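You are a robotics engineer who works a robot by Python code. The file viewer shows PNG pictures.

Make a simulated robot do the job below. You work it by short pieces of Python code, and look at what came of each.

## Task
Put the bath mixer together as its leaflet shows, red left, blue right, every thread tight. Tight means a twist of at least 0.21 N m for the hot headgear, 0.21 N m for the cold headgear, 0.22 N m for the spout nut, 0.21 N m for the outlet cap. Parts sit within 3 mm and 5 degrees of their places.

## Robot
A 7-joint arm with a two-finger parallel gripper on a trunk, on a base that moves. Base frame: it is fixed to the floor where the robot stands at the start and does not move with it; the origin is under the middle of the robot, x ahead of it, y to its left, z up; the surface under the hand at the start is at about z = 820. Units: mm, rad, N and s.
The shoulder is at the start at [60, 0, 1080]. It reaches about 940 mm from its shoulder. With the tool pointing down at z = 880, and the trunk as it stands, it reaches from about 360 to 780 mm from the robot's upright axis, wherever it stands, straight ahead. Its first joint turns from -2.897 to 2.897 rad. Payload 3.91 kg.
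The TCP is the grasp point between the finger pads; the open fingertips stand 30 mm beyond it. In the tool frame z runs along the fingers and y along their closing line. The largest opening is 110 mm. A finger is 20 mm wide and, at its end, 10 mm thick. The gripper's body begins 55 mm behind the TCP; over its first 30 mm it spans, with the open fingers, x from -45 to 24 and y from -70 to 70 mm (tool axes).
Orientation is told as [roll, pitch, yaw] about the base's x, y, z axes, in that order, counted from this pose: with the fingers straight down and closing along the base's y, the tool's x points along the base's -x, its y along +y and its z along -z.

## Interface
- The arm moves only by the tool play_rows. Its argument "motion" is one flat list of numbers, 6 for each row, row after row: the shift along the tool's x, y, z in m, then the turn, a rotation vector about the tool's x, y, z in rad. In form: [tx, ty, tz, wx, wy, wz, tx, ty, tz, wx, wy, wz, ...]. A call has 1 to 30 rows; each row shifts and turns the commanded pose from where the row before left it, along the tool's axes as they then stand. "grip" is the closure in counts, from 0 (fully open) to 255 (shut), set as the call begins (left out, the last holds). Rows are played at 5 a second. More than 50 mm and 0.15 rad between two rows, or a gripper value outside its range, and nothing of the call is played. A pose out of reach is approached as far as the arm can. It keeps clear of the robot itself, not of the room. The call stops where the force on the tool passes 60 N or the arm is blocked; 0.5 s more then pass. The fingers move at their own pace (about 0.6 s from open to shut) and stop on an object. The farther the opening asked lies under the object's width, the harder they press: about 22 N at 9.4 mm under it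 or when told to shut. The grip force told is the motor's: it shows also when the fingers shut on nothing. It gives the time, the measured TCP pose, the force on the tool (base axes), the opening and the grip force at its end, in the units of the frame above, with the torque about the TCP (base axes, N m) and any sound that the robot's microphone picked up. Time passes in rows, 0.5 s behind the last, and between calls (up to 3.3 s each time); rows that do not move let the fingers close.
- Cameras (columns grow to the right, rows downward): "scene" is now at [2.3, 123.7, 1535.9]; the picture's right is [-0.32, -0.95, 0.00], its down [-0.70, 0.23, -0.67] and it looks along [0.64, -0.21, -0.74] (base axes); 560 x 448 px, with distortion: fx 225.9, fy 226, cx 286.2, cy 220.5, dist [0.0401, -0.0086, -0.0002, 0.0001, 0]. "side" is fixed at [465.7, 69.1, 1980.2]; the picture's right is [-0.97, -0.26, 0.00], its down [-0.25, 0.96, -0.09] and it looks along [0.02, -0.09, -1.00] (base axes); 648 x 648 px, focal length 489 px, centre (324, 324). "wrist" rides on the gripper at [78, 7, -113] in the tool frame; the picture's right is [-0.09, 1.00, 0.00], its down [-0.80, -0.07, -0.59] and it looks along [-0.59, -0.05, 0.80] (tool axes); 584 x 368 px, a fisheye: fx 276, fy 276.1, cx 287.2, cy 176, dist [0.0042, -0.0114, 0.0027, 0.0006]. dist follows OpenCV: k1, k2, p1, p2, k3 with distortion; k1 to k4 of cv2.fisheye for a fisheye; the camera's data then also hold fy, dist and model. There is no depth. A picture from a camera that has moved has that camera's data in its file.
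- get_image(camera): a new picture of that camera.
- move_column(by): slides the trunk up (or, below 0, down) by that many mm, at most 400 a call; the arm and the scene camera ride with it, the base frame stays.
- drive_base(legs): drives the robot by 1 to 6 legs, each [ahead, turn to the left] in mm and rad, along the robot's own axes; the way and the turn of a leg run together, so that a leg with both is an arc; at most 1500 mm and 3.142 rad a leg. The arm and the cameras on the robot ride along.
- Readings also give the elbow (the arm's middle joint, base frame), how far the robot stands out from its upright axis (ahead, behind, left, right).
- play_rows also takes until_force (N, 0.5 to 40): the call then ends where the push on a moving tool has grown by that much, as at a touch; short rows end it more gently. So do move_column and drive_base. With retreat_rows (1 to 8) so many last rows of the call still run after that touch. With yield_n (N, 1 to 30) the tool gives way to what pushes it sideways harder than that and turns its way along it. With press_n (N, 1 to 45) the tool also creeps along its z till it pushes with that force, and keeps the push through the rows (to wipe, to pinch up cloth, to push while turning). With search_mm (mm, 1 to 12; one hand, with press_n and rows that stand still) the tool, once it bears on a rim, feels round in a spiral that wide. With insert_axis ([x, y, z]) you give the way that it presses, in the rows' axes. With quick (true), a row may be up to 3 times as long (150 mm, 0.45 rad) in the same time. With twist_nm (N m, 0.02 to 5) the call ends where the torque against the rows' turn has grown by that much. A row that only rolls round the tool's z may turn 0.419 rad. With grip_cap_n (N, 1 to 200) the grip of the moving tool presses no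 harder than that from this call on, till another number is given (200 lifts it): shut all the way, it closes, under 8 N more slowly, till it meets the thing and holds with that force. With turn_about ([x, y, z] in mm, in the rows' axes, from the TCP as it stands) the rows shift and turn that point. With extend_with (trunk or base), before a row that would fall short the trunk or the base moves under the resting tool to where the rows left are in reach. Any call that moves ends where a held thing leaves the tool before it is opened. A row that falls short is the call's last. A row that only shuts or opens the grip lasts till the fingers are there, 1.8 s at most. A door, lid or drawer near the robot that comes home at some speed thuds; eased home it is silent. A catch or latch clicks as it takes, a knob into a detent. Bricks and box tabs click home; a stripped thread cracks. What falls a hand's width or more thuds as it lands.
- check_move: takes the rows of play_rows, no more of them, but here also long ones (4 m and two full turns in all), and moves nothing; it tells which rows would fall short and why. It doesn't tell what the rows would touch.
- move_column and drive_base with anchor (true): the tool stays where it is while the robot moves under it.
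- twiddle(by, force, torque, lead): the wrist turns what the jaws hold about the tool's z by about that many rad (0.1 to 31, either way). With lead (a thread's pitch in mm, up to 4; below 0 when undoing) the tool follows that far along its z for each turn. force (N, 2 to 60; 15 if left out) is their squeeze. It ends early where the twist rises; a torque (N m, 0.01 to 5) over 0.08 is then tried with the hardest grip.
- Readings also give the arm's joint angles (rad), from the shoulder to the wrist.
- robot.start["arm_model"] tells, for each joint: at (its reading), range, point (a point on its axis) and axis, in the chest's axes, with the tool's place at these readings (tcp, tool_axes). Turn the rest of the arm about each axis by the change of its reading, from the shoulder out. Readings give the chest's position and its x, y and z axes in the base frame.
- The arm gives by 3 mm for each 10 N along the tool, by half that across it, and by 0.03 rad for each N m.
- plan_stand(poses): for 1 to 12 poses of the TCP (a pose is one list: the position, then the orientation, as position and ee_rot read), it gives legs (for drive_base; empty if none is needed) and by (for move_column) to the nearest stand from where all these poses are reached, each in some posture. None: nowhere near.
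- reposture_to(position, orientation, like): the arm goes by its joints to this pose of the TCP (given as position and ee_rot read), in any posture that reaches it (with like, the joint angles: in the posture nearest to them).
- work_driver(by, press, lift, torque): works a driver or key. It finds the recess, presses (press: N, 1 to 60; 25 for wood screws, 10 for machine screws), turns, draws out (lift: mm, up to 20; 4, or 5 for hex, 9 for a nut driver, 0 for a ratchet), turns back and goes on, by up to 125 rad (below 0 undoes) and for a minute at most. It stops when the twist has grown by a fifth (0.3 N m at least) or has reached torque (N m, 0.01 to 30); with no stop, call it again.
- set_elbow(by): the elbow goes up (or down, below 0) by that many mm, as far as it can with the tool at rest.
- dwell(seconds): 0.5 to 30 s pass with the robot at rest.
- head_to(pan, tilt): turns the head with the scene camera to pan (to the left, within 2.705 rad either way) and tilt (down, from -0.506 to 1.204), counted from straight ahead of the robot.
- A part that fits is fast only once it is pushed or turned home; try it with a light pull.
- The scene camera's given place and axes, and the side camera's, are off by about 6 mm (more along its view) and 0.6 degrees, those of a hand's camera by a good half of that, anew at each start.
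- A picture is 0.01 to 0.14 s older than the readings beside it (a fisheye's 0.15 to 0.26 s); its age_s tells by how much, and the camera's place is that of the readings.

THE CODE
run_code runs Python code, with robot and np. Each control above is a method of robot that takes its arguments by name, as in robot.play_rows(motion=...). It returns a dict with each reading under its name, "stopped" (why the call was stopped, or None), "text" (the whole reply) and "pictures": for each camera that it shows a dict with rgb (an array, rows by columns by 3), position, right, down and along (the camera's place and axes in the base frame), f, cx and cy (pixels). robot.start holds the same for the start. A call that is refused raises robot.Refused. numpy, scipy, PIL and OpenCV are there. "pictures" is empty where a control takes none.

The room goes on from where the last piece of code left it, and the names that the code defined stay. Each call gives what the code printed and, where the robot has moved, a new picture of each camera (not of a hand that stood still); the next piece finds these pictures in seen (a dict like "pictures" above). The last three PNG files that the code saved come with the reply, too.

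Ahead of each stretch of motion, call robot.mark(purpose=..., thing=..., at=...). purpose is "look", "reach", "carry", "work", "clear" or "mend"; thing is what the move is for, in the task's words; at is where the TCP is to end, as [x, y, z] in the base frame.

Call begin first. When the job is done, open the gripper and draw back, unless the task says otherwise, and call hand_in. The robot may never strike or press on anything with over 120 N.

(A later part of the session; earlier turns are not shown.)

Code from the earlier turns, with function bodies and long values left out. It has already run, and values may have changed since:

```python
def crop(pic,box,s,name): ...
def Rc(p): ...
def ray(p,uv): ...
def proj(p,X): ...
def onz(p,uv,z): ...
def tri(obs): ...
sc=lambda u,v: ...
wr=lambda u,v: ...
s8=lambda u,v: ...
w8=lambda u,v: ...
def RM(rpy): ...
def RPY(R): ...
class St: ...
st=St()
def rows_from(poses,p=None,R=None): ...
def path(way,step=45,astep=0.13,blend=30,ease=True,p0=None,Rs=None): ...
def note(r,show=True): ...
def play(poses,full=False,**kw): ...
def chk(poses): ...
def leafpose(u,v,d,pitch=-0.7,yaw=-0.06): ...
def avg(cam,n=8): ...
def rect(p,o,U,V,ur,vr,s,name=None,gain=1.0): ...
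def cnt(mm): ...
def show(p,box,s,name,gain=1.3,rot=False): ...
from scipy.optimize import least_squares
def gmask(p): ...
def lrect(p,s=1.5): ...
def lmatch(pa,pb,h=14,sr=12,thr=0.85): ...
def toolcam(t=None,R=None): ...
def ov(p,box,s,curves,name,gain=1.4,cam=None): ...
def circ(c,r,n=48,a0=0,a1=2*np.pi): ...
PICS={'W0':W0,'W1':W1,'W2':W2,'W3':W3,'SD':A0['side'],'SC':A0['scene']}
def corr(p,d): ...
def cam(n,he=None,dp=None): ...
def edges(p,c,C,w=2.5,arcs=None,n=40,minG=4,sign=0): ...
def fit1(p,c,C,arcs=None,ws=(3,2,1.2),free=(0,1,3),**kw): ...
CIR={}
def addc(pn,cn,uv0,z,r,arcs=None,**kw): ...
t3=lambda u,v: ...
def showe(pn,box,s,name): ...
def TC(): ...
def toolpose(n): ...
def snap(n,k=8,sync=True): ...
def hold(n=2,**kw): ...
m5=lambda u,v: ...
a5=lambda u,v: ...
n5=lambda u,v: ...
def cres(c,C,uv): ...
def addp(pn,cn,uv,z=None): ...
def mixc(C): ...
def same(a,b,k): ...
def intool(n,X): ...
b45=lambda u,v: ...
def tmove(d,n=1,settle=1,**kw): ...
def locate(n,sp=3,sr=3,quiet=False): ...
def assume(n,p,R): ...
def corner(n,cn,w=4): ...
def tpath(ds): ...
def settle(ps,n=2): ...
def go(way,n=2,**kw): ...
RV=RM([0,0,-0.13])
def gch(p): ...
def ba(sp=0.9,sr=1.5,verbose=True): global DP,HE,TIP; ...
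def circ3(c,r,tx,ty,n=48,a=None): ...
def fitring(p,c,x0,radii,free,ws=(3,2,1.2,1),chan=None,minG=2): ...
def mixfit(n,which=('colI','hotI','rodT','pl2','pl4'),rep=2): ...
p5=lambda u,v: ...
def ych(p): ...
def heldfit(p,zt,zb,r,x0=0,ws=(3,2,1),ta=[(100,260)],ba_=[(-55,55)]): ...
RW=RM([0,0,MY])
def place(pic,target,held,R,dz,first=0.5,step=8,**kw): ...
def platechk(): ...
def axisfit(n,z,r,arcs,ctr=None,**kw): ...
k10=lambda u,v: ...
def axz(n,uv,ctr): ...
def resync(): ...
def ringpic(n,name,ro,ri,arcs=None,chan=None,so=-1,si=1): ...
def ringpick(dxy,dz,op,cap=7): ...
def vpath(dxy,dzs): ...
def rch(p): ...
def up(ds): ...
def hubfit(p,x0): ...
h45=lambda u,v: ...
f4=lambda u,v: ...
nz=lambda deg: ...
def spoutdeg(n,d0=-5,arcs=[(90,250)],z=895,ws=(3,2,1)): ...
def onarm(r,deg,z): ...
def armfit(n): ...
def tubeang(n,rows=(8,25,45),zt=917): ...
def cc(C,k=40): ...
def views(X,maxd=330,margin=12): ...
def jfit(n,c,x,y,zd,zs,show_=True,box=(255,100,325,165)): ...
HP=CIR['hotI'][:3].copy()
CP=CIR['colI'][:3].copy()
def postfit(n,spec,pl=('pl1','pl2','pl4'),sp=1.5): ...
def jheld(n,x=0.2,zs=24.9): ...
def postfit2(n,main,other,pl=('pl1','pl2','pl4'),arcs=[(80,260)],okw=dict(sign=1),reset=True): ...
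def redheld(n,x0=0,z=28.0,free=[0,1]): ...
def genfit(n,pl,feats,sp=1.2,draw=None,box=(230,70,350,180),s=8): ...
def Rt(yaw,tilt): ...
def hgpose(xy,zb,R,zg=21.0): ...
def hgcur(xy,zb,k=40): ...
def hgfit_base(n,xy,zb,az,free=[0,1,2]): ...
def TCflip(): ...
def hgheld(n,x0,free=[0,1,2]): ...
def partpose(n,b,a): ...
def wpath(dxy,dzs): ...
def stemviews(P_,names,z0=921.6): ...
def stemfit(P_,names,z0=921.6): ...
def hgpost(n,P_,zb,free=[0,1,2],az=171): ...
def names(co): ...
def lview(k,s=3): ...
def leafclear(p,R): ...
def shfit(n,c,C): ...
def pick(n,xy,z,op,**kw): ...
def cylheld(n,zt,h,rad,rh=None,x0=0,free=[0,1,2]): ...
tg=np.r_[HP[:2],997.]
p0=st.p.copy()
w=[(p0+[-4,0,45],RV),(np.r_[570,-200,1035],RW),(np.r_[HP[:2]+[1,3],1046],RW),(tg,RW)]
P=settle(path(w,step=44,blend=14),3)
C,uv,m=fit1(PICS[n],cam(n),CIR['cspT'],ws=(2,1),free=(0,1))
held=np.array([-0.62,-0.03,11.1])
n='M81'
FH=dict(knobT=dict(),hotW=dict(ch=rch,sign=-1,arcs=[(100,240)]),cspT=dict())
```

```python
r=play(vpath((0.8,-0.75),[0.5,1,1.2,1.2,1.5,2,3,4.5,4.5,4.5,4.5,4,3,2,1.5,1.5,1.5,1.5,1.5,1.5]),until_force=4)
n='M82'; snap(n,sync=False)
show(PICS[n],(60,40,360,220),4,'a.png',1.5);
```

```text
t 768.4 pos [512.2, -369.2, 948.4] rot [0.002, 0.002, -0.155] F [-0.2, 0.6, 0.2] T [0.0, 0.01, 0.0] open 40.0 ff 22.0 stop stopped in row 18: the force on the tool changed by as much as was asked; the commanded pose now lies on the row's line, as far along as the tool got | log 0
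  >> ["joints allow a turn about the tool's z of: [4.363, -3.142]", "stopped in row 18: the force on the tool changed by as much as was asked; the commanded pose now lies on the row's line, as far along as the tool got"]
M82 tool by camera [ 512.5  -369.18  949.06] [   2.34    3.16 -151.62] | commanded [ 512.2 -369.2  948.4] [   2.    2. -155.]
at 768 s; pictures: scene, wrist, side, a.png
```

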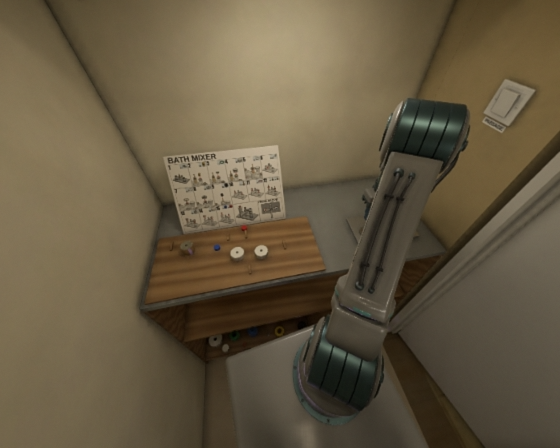

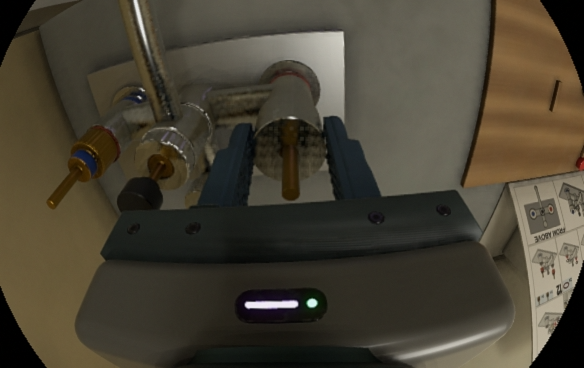

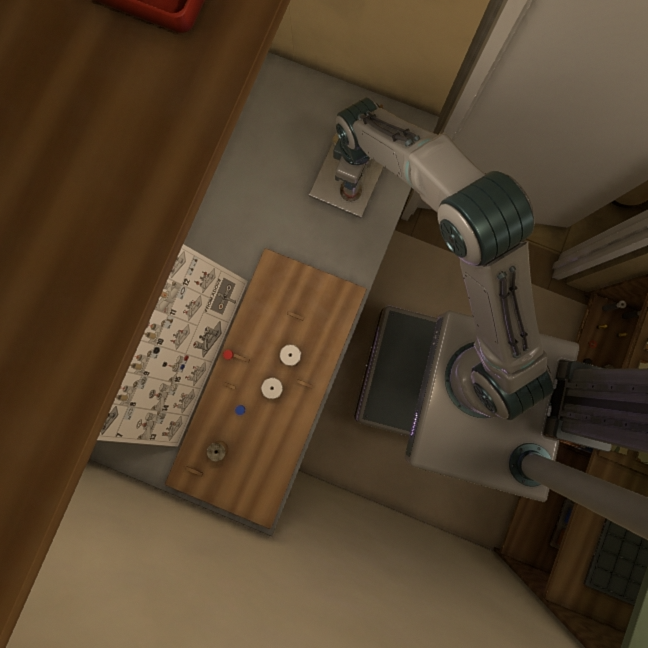

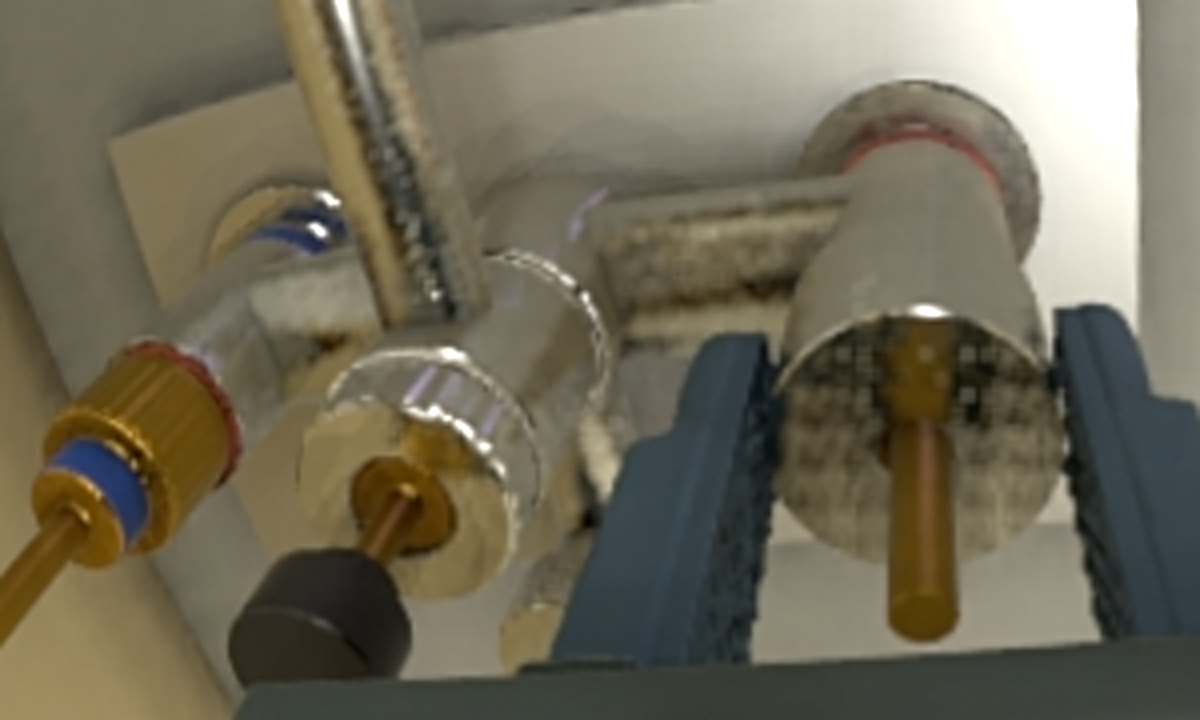

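```python
robot.mark(purpose='work',thing='first chrome shroud: press home',at=list(np.r_[HP[:2],948.]))
r=play(vpath((0,0),[1.5]*5),until_force=12)
```

```text
t 770.1 pos [512.0, -369.1, 948.4] rot [0.002, 0.002, -0.155] F [-0.3, 0.2, 0.4] T [0.03, -0.02, -0.02] open 40.0 ff 22.4 stop stopped in row 5: the force on the tool changed by as much as was asked; the commanded pose now lies on the row's line, as far along as the tool got | log 0
  >> ["joints allow a turn about the tool's z of: [4.363, -3.142]", "stopped in row 5: the force on the tool changed by as much as was asked; the commanded pose now lies on the row's line, as far along as the tool got"]
at 770 s; pictures: scene, wrist, side
```

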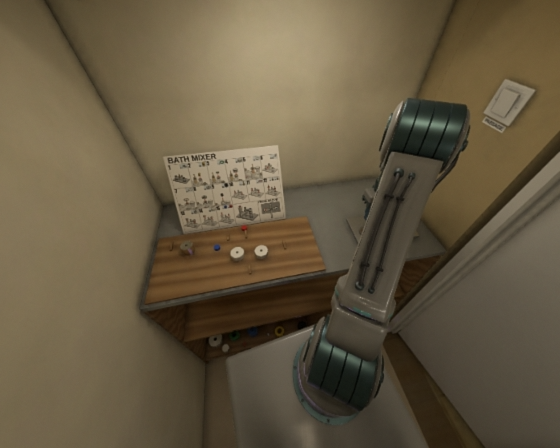

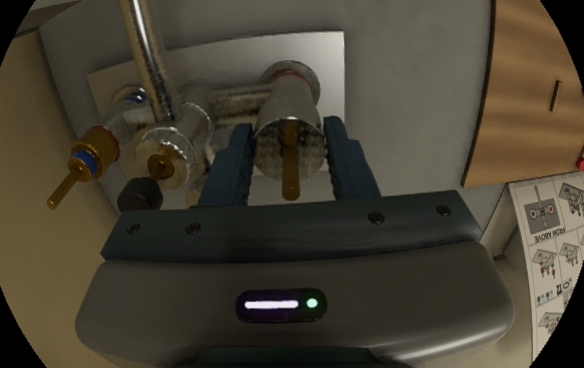

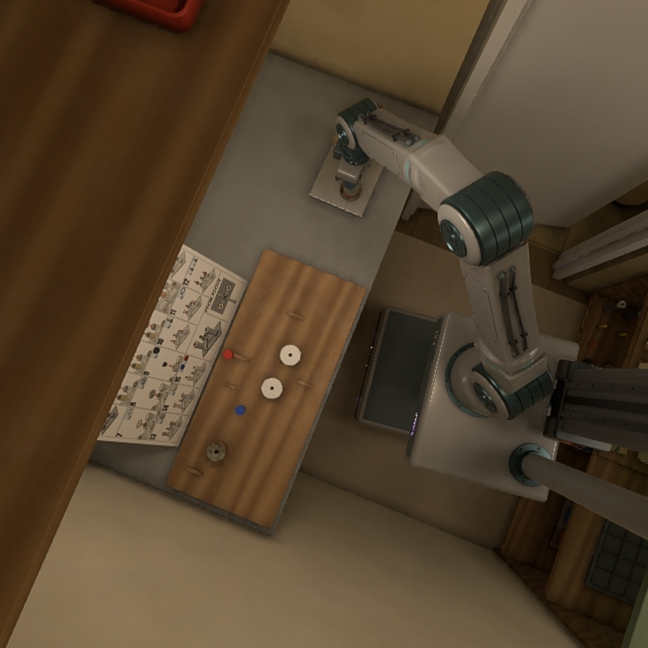

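```python
st.p,st.R=toolpose('M82'); p0=st.p.copy()
robot.mark(purpose='clear',thing='first chrome shroud',at=[513,-368,1012])
r=play([(p0,st.R.copy()),(p0+[0,0,3],st.R.copy())],grip=cnt(54))
S1=CIR['sh1']
robot.mark(purpose='reach',thing='second chrome shroud',at=list(np.r_[S1[:2],877.]))
w=[(p0+[0,0,76],None),(np.r_[560,-150,1020],RV),(np.r_[S1[:2]+[-8,-35],945],RV),(np.r_[S1[:2],909],RV)]
r=go(w,n=3,step=46,blend=16)
n='P20'; snap(n,sync=False)
T_,H_=shfit(n,cam(n),S1)
ov(PICS[n],np.array((220,60,360,190)),7,[cc(T_),cc(H_,16),cc(np.r_[T_[:2],829.8,20.35])],'a.png',gain=1.8,cam=cam(n));
```

```text
t 771.1 pos [511.1, -369.2, 951.0] rot [0.002, 0.002, -0.155] F [0.6, -0.9, -0.8] T [0.01, 0.01, -0.01] open 53.9 ff 0.0 stop None | log 0
  >> ["joints allow a turn about the tool's z of: [4.363, -3.142]"]
t 775.3 pos [655.1, 304.9, 908.1] rot [-0.007, -0.004, -0.135] F [-0.3, 0.5, -0.3] T [-0.01, 0.02, 0.01] open 53.9 ff 0.0 stop None | log 0
  >> ['mean force: [0.31, -0.15, 0.24]', "joints allow a turn about the tool's z of: [2.967, -4.363]"]
P20 tool by camera [655.81 304.19 907.3 ] [  -3.72   -3.05 -134.44] | commanded [654.92 305.41 909.  ] [   0.    0. -130.]
top [654.88 303.78 866.49  20.35] 29 0.17
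hole [655.14 303.82 866.49   4.57] 40 0.24
at 775 s; pictures: scene, wrist, side, a.png
```

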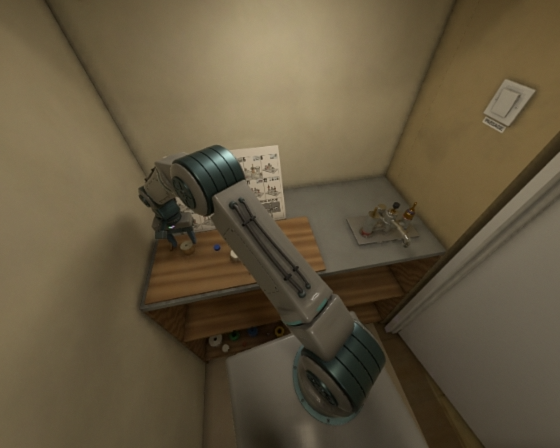

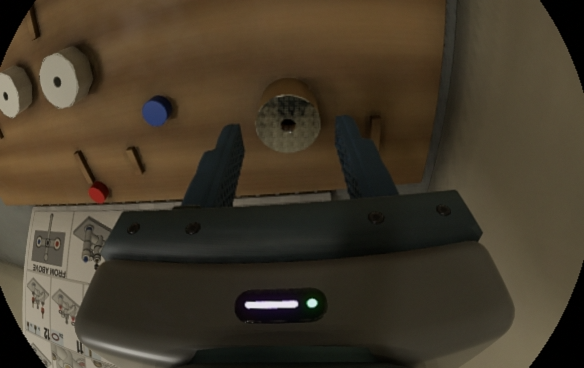

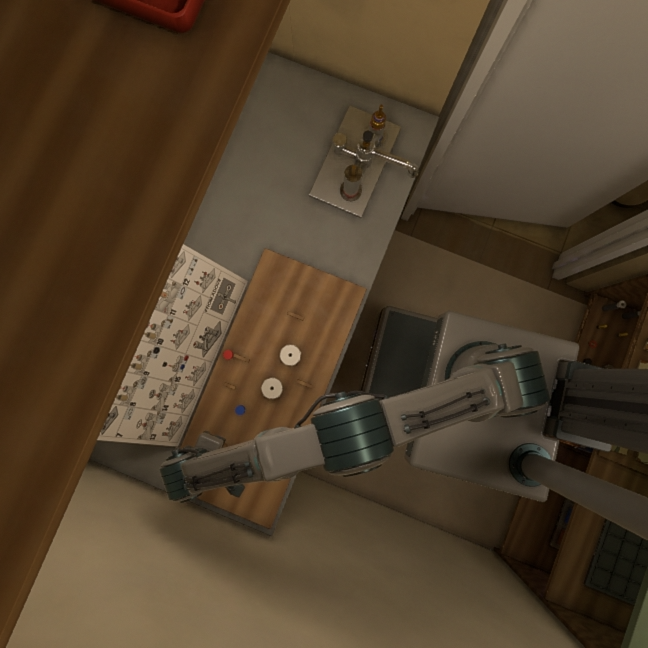

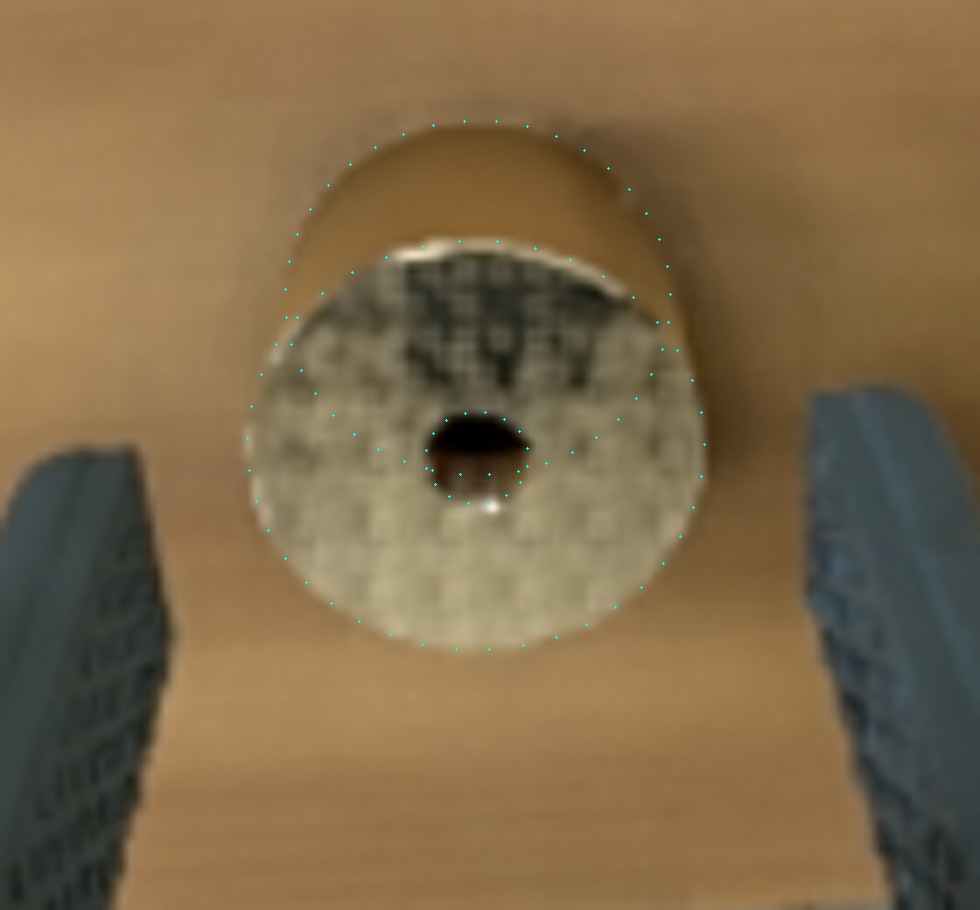

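```python
r=pick('P20',[655.0,303.8],877.5,52)
n='G16'; snap(n,sync=False)
cylheld(n,11,36.6,20.35,4.7,free=[0,1]); t,a,cur=cylheld(n,11,36.6,20.35,4.7)
ov(PICS[n],np.array((220,80,360,210)),7,cur,'a.png',gain=1.8,cam=TC());
```

```text
t 776.5 pos [654.9, 306.2, 876.2] rot [-0.006, -0.003, -0.126] F [-0.1, 0.5, 0.9] T [-0.02, 0.0, 0.03] open 51.9 ff 0.0 stop None | log 0
  >> ["joints allow a turn about the tool's z of: [2.967, -4.363]"]
t 777.7 pos [655.0, 306.3, 876.3] rot [0.004, 0.002, -0.125] F [0.5, -0.3, 1.3] T [-0.02, -0.01, 0.01] open 39.7 ff 22.3 stop None | log 0
  >> ['mean force: [-0.15, -0.16, 0.55]', "joints allow a turn about the tool's z of: [2.967, -4.363]"]
G16 tool by camera [655.88 305.31 876.93] [   4.22    3.32 -124.77] | commanded [655.  303.8 877.5] [   0.    0. -130.]
top [-0.49  0.16 11.  ] axis*1000 [    0.     0. -1000.] 0.45 [23, 12, 28]
top [-0.07  0.21 10.39] axis*1000 [    0.     0. -1000.] 0.4 [21, 11, 28]
at 778 s; pictures: scene, wrist, side, a.png
```

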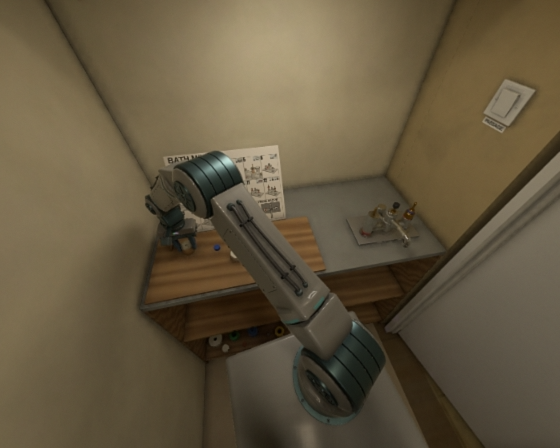

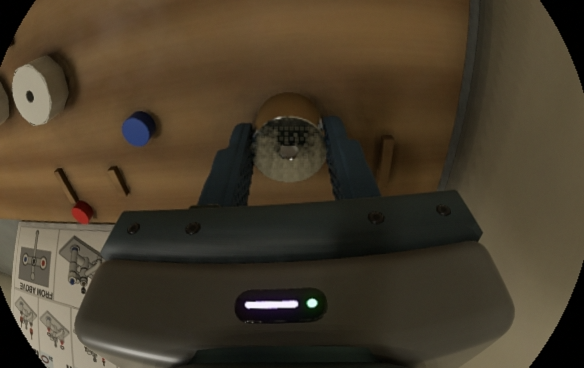

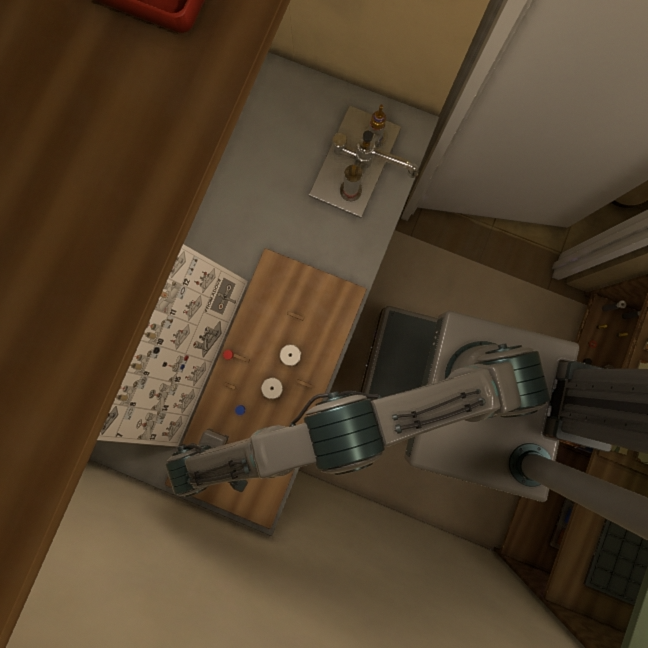

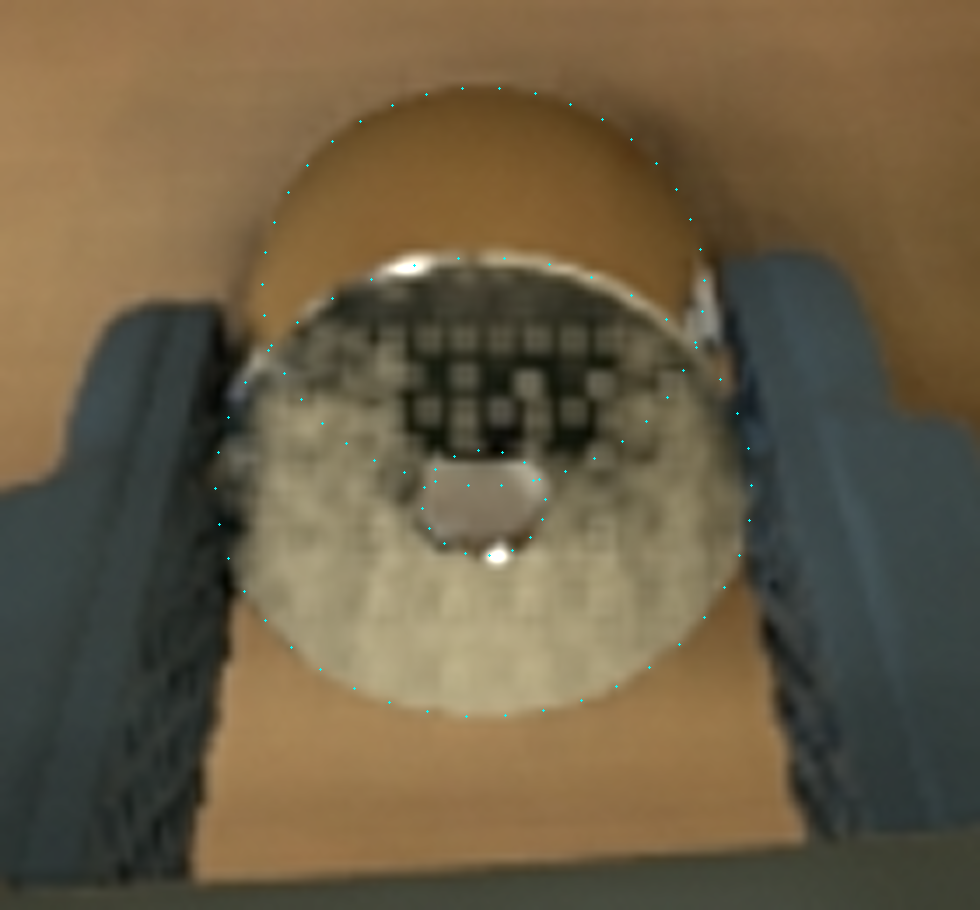

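```python
tg=np.r_[CP[:2],996.]
robot.mark(purpose='carry',thing='second chrome shroud over the cold headgear',at=list(np.r_[CP[:2],948.]))
st.p,st.R=toolpose('G16'); p0=st.p.copy()
w=[(p0+[-2,-2,45],RV),(np.r_[530,-230,1040],RW),(np.r_[CP[:2]+[0,3],1050],RW),(tg,RW)]
P=settle(path(w,step=45,blend=14),3); print(len(P))
r=play(P)
n='M83'; snap(n,sync=False)
cylheld(n,10.5,36.6,20.35,4.7,x0=-0.15,free=[0,1])
FC=dict(knobT=dict(),colW=dict(ch=rch,sign=-1,arcs=[(100,240)]),hspT=dict())
genfit(n,('pl1','pl3'),FC,draw=['colW','knobT','cspT','hspT']+[np.r_[CP[:2],902.4+dz,r_] for dz,r_ in((0,16.34),(20.15,16.34))]+[np.r_[HP[:2],z_,20.35] for z_ in(900.7,937.3)],box=(230,40,540,200),s=4)
print(intool(n,CIR['cspT'][:3]))
```

```text
25
t 782.9 pos [483.7, -513.8, 997.8] rot [-0.004, -0.004, -0.159] F [0.3, -1.7, -0.7] T [0.01, 0.01, 0.0] open 39.7 ff 21.6 stop None | log 0
  >> ['mean force: [0.12, -0.07, -0.4]', "joints allow a turn about the tool's z of: [4.363, -2.618]"]
M83 tool by camera [ 484.15 -515.    997.13] [  -2.14   -3.65 -158.17] | commanded [ 490.11 -516.54  996.  ] [   0.      0.   -155.66]
top [ 0.07  0.12 10.5 ] axis*1000 [    0.     0. -1000.] 0.43 [18, 13, 33]
  knobT [ 0.2  -0.06] 55 0.24
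  colW [-0.2   0.17] 22 0.26
  hspT [-0.09 -0.01] 52 0.37
M83 dp [-0.23  0.58 -1.37 -5.55  3.38 -4.86] cost 40.2 tool [ 484.46 -514.86  999.01] [  -2.84   -9.13 -152.23] cmd [ 490.11 -516.54  996.  ] [   0.      0.   -155.66]
  corners [('pl1', array([-0.7,  1.2])), ('pl3', array([0.2, 0.6]))]
[-5.59 -0.73 26.66]
at 783 s; pictures: scene, wrist, side, a.png
```

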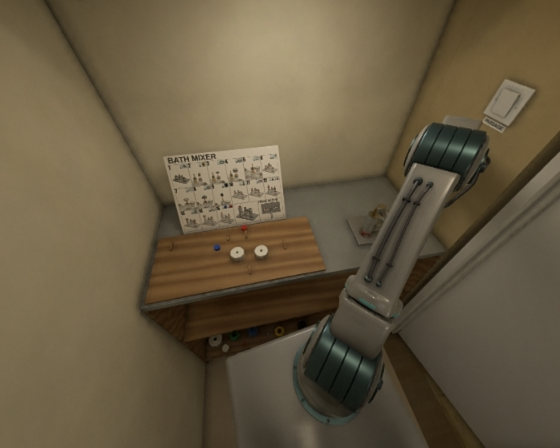

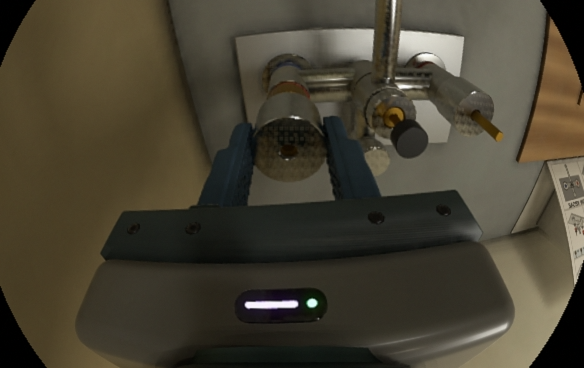

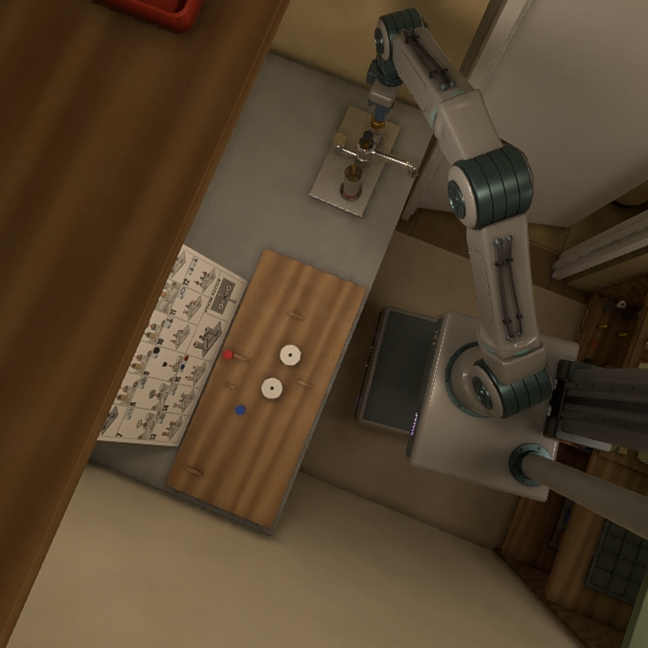

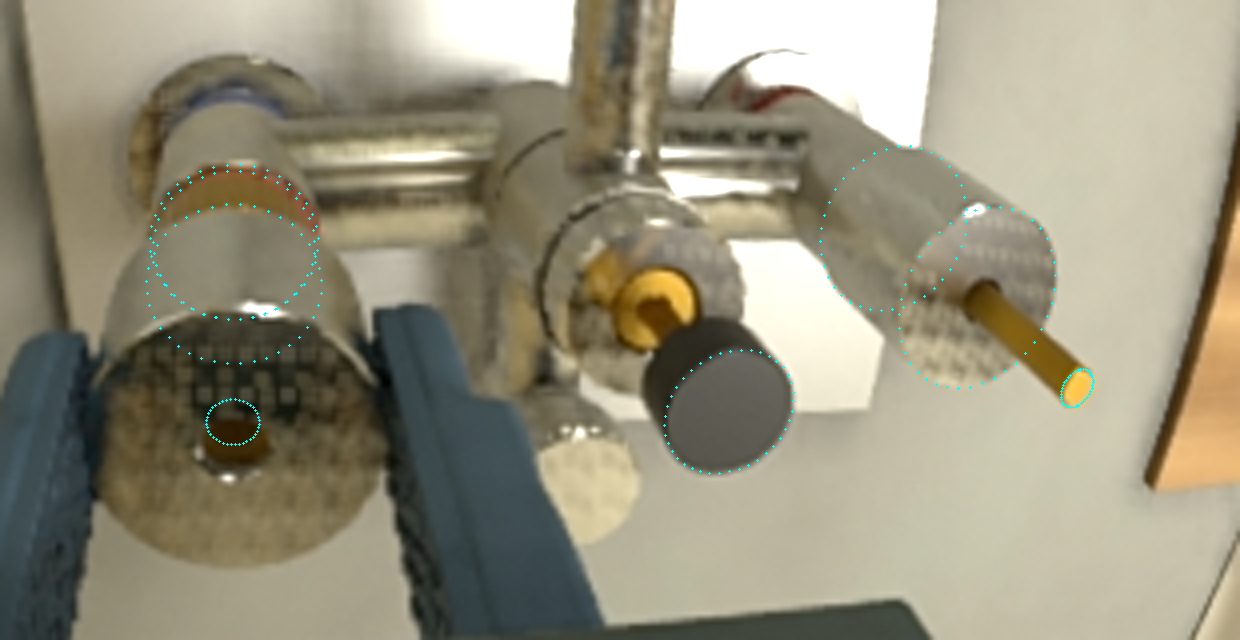

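```python
held=np.array([-0.05,0.1,10.5])
p_,R_=toolpose(n); st.p,st.R=p_,R_
# orientation from the readings, position from the fit
Rm=st.mR.copy(); q=CIR['cspT'][:3]+[0,0,5.5]-RW@held
st.R=Rm; st.p=CIR['cspT'][:3]-Rm@intool(n,CIR['cspT'][:3])
m1=q.copy(); m1[2]=(st.p[2]+q[2])/2
r=go([(m1,RW),(q,RW)],step=8,blend=1,ease=False,n=3)
n='M84'; snap(n,sync=False)
genfit(n,('pl1','pl3'),FC,draw=['colW','knobT','cspT','hspT']+[np.r_[CP[:2],902.4+dz,r_] for dz,r_ in((0,16.34),(20.15,16.34))]+[np.r_[HP[:2],z_,20.35] for z_ in(900.7,937.3)],box=(230,40,540,200),s=4)
print(intool(n,CIR['cspT'][:3]))
```

```text
t 784.1 pos [491.1, -516.0, 987.6] rot [-0.002, 0.005, -0.159] F [-0.7, -0.3, -1.2] T [0.01, 0.02, 0.03] open 39.7 ff 22.1 stop None | log 0
  >> ['mean force: [-0.24, -0.39, 0.02]', "joints allow a turn about the tool's z of: [4.363, -2.618]"]
M84 tool by camera [ 491.29 -516.63  987.84] [  -1.69    6.32 -156.3 ] | commanded [ 490.05 -516.64  988.4 ] [   0.      0.   -155.66]
  knobT [0.23 0.03] 47 0.24
  colW [-0.18  0.27] 23 0.22
  hspT [-0.17 -0.05] 54 0.32
M84 dp [ 0.43 -1.23 -0.42 -8.71  2.18 -4.84] cost 39.1 tool [ 491.22 -515.89  988.11] [  -3.58   -2.23 -151.08] cmd [ 490.05 -516.64  988.4 ] [   0.      0.   -155.66]
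  corners [('pl1', array([-0.4,  1. ])), ('pl3', array([-0. ,  0.1]))]
[ 1.03 -0.76 15.71]
at 784 s; pictures: scene, wrist, side, a.png
```

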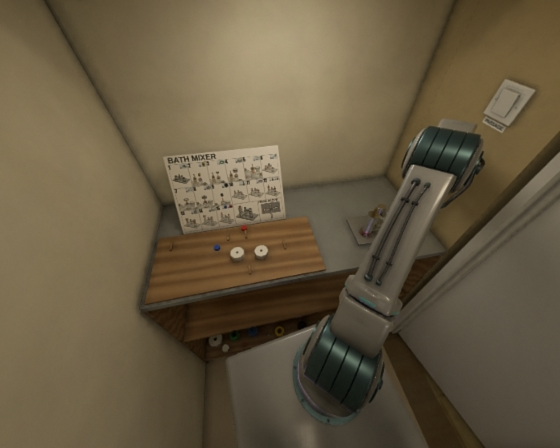

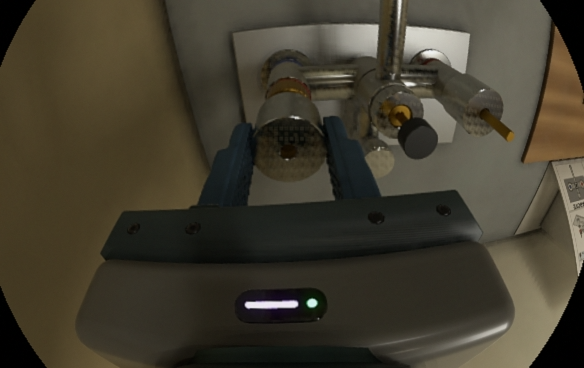

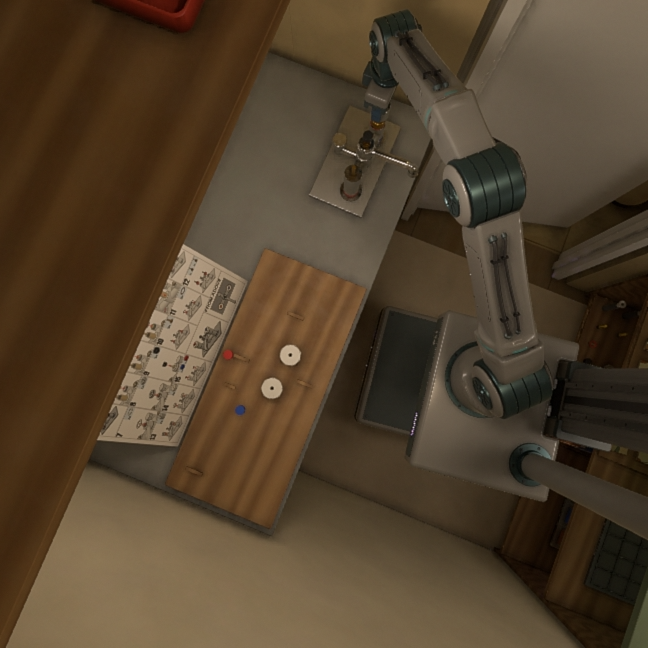

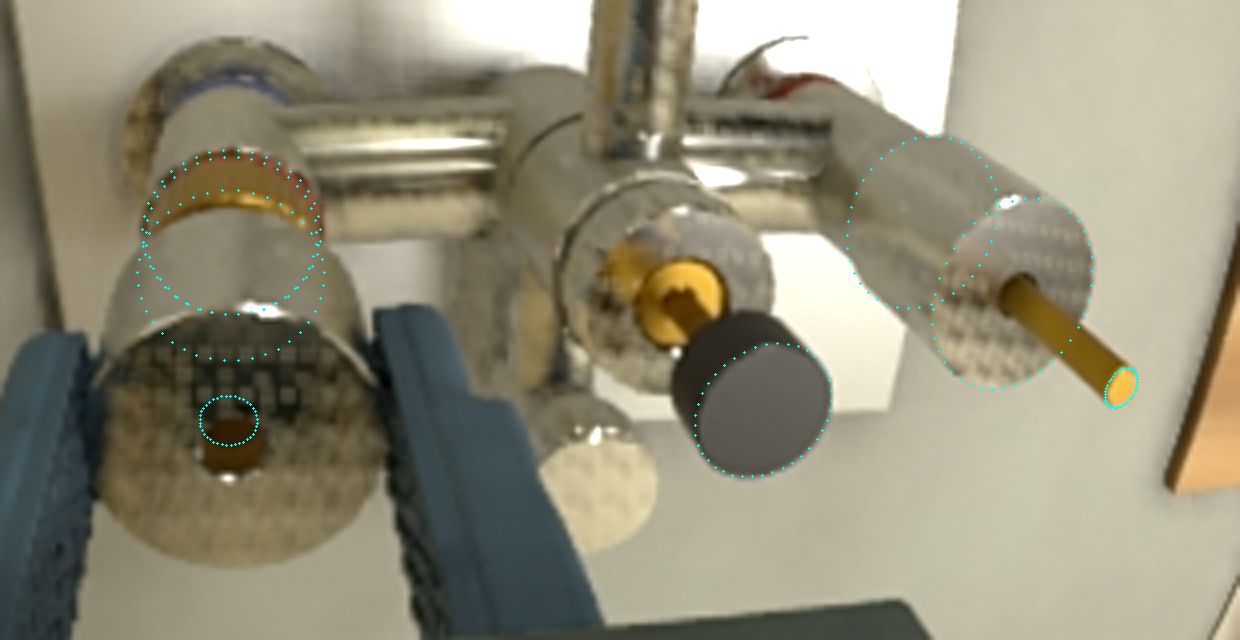

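```python
def topfit(key,names,arcs=None,**kw):
    x=CIR[key].copy()
    for w in(2.5,1.5,1):
        E=[edges(PICS[k],cam(k),x,w,arcs,n=40,**kw) for k in names]
        o=least_squares(lambda v:np.concatenate([cres(cam(k),v,e) for k,e in zip(names,E) if len(e)]),x,loss='soft_l1',f_scale=0.3); x=o.x
    print(key,x,x-CIR[key],round(float(np.median(np.abs(o.fun))),2),[len(e) for e in E]); return x
# poses without the top marks
for k in('M80','M81'): genfit(k,('pl1','pl3'),dict(hotW=dict(ch=rch,sign=-1,arcs=[(100,240)]),colW=dict(ch=rch,sign=-1,arcs=[(50,190)])))
genfit('M82',('pl1','pl2','pl3'),dict(colW=dict(ch=rch,sign=-1,arcs=[(50,190)])))
for k in('M83','M84'): genfit(k,('pl1','pl3','pl2'),dict(colW=dict(ch=rch,sign=-1,arcs=[(100,240)])))
kn=topfit('knobT',['M50','M51','M54','M55','M80','M81','M83','M84'])
hs=topfit('hspT',['M73','M76','M77','M82','M83','M84'])
cs=topfit('cspT',['M80','M81','M82'])
for k in('M81','M84'): print(intool(k,CIR['hspT' if k=='M81' else 'cspT'][:3]))
```

```text
hotW [ 0.04 -0.01] 23 0.43
  colW [-0.05  0.05] 24 0.26
M80 dp [-0.71 -0.33 -2.29  0.36  1.06 -1.36] cost 24.6 tool [ 513.22 -370.54  997.77] [  -0.24   -6.36 -153.13] cmd [ 490.05 -516.64  988.4 ] [   0.      0.   -155.66]
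  corners [('pl1', array([-0.4,  1.2])), ('pl3', array([-0.9, -0.1]))]
  hotW [-0.08 -0.03] 17 0.36
  colW [0.12 0.06] 24 0.24
M81 dp [ 0.56  0.99 -0.25 -0.    0.03  0.77] cost 17.2 tool [ 514.08 -367.07  991.11] [   3.75    4.68 -153.65] cmd [ 490.05 -516.64  988.4 ] [   0.      0.   -155.66]
  corners [('pl1', array([0.3, 1.5])), ('pl3', array([-0.6,  0.1]))]
  colW [0.04 0.08] 23 0.15
M82 dp [ 0.31  0.56 -1.53  0.12  1.09 -0.9 ] cost 8.5 tool [ 512.15 -368.63  950.62] [   2.69    3.25 -150.25] cmd [ 490.05 -516.64  988.4 ] [   0.      0.   -155.66]
  corners [('pl1', array([-0.2,  0.8])), ('pl2', array([0.1, 0. ])), ('pl3', array([-1. , -0.1]))]
  colW [-0.02  0.03] 22 0.23
M83 dp [-0.04  2.12 -0.96  0.72  1.43 -2.38] cost 13.5 tool [ 485.19 -515.12  999.11] [  -2.35   -2.9  -155.41] cmd [ 490.05 -516.64  988.4 ] [   0.      0.   -155.66]
  corners [('pl1', array([-0.4,  1.6])), ('pl3', array([0.1, 0.2])), ('pl2', array([-0.1,  0.4]))]
  colW [-0.03  0.03] 23 0.25
M84 dp [ 0.23  0.57  0.31 -0.45  1.21 -1.22] cost 10.8 tool [ 492.05 -516.43  987.96] [  -1.48    5.86 -154.6 ] cmd [ 490.05 -516.64  988.4 ] [   0.      0.   -155.66]
  corners [('pl1', array([-0. ,  1.4])), ('pl3', array([-0. , -0.4])), ('pl2', array([-0.2, -0.2]))]
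knobT [ 502.18 -442.52  977.66   10.81] [ 0.38 -0.22  0.06  0.01] 0.42 [29, 34, 30, 33, 32, 27, 30, 20]
hspT [ 514.13 -368.24  972.64    3.86] [ 0.6   0.02  0.24 -0.04] 0.3 [27, 35, 34, 27, 35, 34]
cspT [ 490.05 -516.18  973.59    4.05] [-0.06  0.36  1.19  0.15] 0.19 [38, 37, 38]
[ 0.27 -1.33 18.71]
[ 1.81 -0.39 15.57]
at 784 s; pictures: none, as the robot has not moved
```

```python
CIR['knobT']=kn.copy(); CIR['hspT']=hs.copy(); CIR['hspT'][3]=3.9; CIR['cspT']=np.r_[CP[:2]+[0.4,0],972.65,3.9]
genfit('M81',('pl1','pl3'),FH); print(intool('M81',CIR['hspT'][:3]))
genfit('M84',('pl1','pl3','pl2'),FC); print(intool('M84',CIR['cspT'][:3]))
ov(PICS['M84'],np.array((270,130,310,170)),20,[cc(CIR['cspT'],24)],'a.png',gain=2.5,cam=cam('M84'));
```

```text
knobT [ 0.18 -0.02] 50 0.25
  hotW [-0.16 -0.01] 19 0.33
  cspT [-0.11  0.06] 55 0.19
M81 dp [ 0.23  0.33  0.5  -1.36  1.28  1.06] cost 26.4 tool [ 514.11 -367.23  990.23] [   4.81    3.22 -153.14] cmd [ 490.05 -516.64  988.4 ] [   0.      0.   -155.66]
  corners [('pl1', array([0.2, 1.7])), ('pl3', array([-0. ,  0.1]))]
[-0.23 -1.08 17.59]
  knobT [0.24 0.06] 49 0.27
  colW [-0.18  0.13] 23 0.24
  hspT [-0.22 -0.16] 55 0.31
M84 dp [-0.04 -0.78 -0.41 -6.85  3.03 -1.82] cost 37.3 tool [ 491.29 -516.26  988.23] [  -0.95   -0.61 -153.01] cmd [ 490.05 -516.64  988.4 ] [   0.      0.   -155.66]
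  corners [('pl1', array([0.1, 1.4])), ('pl3', array([ 0.1, -0.2])), ('pl2', array([0.4, 0.1]))]
[ 0.74 -0.39 15.58]
at 784 s; pictures: a.png
```

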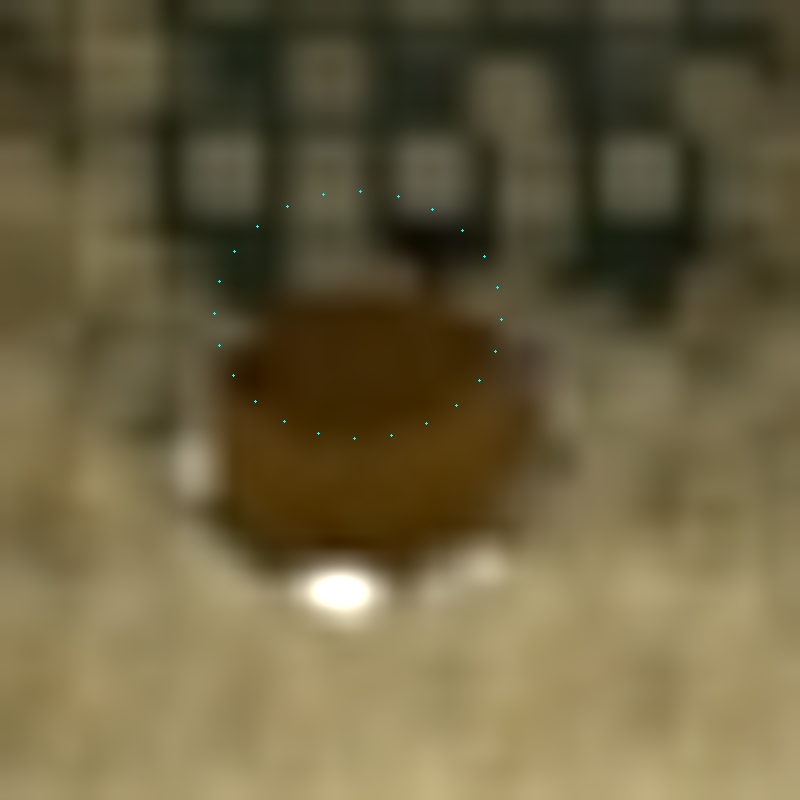

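```python
r=play(vpath((0.9,-0.35),[0.2,0.6,1.0,1.2,1.5,2,3,4.5,4.5,4.5,4.5,4,3,2,1.5,1.5,1.5,1.5,1.5,1.5]),until_force=5)
n='M85'; snap(n,sync=False)
show(PICS[n],(230,40,560,220),4,'a.png',1.5);
```

```text
t 788.5 pos [491.8, -516.5, 948.1] rot [-0.004, 0.004, -0.159] F [-0.3, 0.1, 2.0] T [0.02, 0.04, -0.01] open 39.7 ff 22.3 stop stopped in row 20: the force on the tool changed by as much as was asked; the commanded pose now lies on the row's line, as far along as the tool got | log 0
  >> ["joints allow a turn about the tool's z of: [4.363, -2.618]", "stopped in row 20: the force on the tool changed by as much as was asked; the commanded pose now lies on the row's line, as far along as the tool got"]
M85 tool by camera [ 490.65 -516.13  947.49] [  -0.16    3.05 -157.75] | commanded [ 491.8 -516.5  948.1] [  -4.    4. -159.]
at 789 s; pictures: scene, wrist, side, a.png
```

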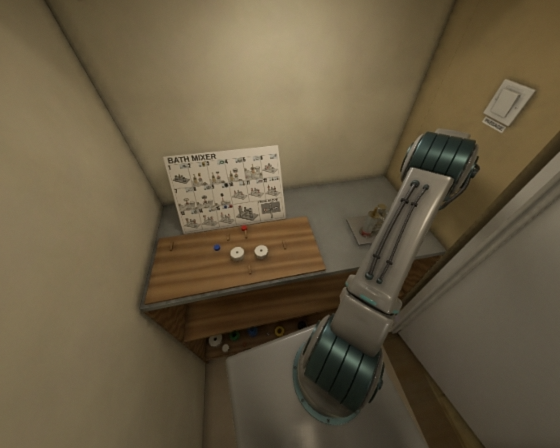

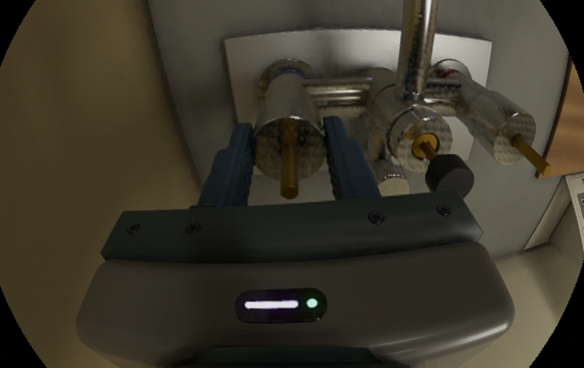

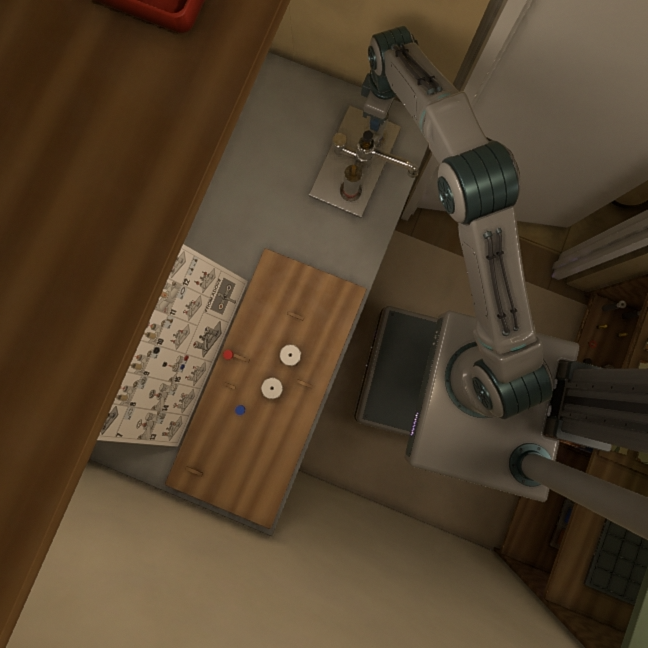

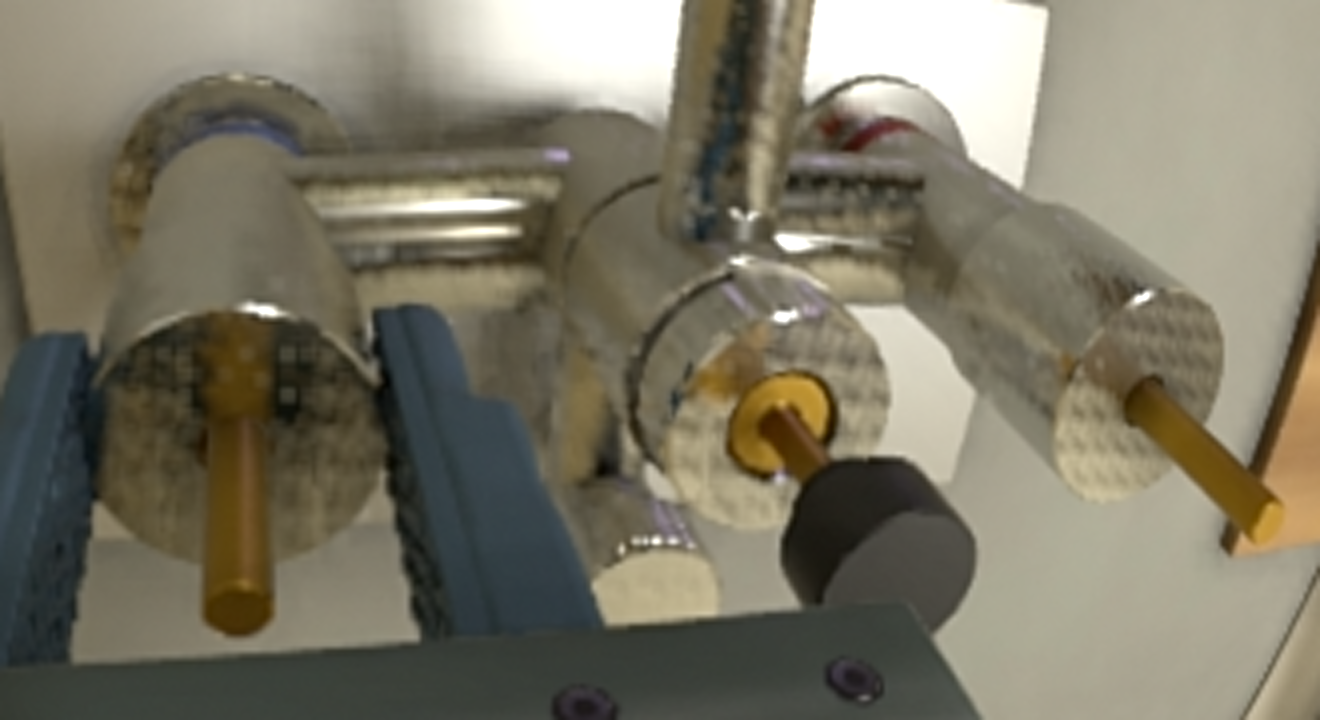

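```python
st.p,st.R=toolpose('M85'); p0=st.p.copy()
robot.mark(purpose='clear',thing='second chrome shroud',at=[490,-516,1020])
r=play([(p0,st.R.copy()),(p0+[0,0,3],st.R.copy())],grip=cnt(60))
H1=CIR['h1']
robot.mark(purpose='reach',thing='first white handle',at=list(np.r_[H1[:2],866.]))
w=[(p0+[0,0,82],None),(np.r_[515,-290,1028],RV),(np.r_[H1[:2]+[-4,-30],935],RV),(np.r_[H1[:2],898],RV)]
r=go(w,n=3,step=46,blend=16)
n='P21'; snap(n,sync=False)
def hfit(n,c,C):
    T_,uv,m=fit1(PICS[n],c,np.r_[C[:3],23.6],None,ws=(5,3,1.5,1),free=(0,1,3),sign=-1); print('top',T_,len(uv),round(m,2))
    H_,uv,m=fit1(PICS[n],c,np.r_[T_[:3],4.7],None,ws=(2,1.5,1),free=(0,1,3),sign=1); print('hole',H_,len(uv),round(m,2))
    return T_,H_
T_,H_=hfit(n,cam(n),H1)
ov(PICS[n],np.array((220,60,360,190)),7,[cc(T_),cc(H_,16),cc(np.r_[T_[:2],829.8,23.6])],'a.png',gain=1.3,cam=cam(n));
```

```text
t 790.0 pos [490.8, -517.0, 950.2] rot [-0.004, 0.005, -0.159] F [-0.3, -0.8, 0.0] T [0.02, -0.02, 0.02] open 59.9 ff 0.0 stop None | log 0
  >> ["joints allow a turn about the tool's z of: [4.363, -2.618]"]
t 793.8 pos [550.5, 52.8, 899.3] rot [-0.001, -0.003, -0.134] F [-0.6, 0.3, 0.3] T [0.03, -0.01, -0.01] open 59.9 ff 0.0 stop None | log 0
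  >> ['mean force: [0.15, -0.06, -0.05]', "joints allow a turn about the tool's z of: [3.665, -4.189]"]
P21 tool by camera [550.05  51.2  899.9 ] [   0.41   -2.21 -130.05] | commanded [550.5   53.37 898.  ] [   0.    0. -130.]
top [551.53  51.72 855.36  23.73] 29 0.32
hole [551.75  51.18 855.36   4.88] 29 0.22
at 794 s; pictures: scene, wrist, side, a.png
```

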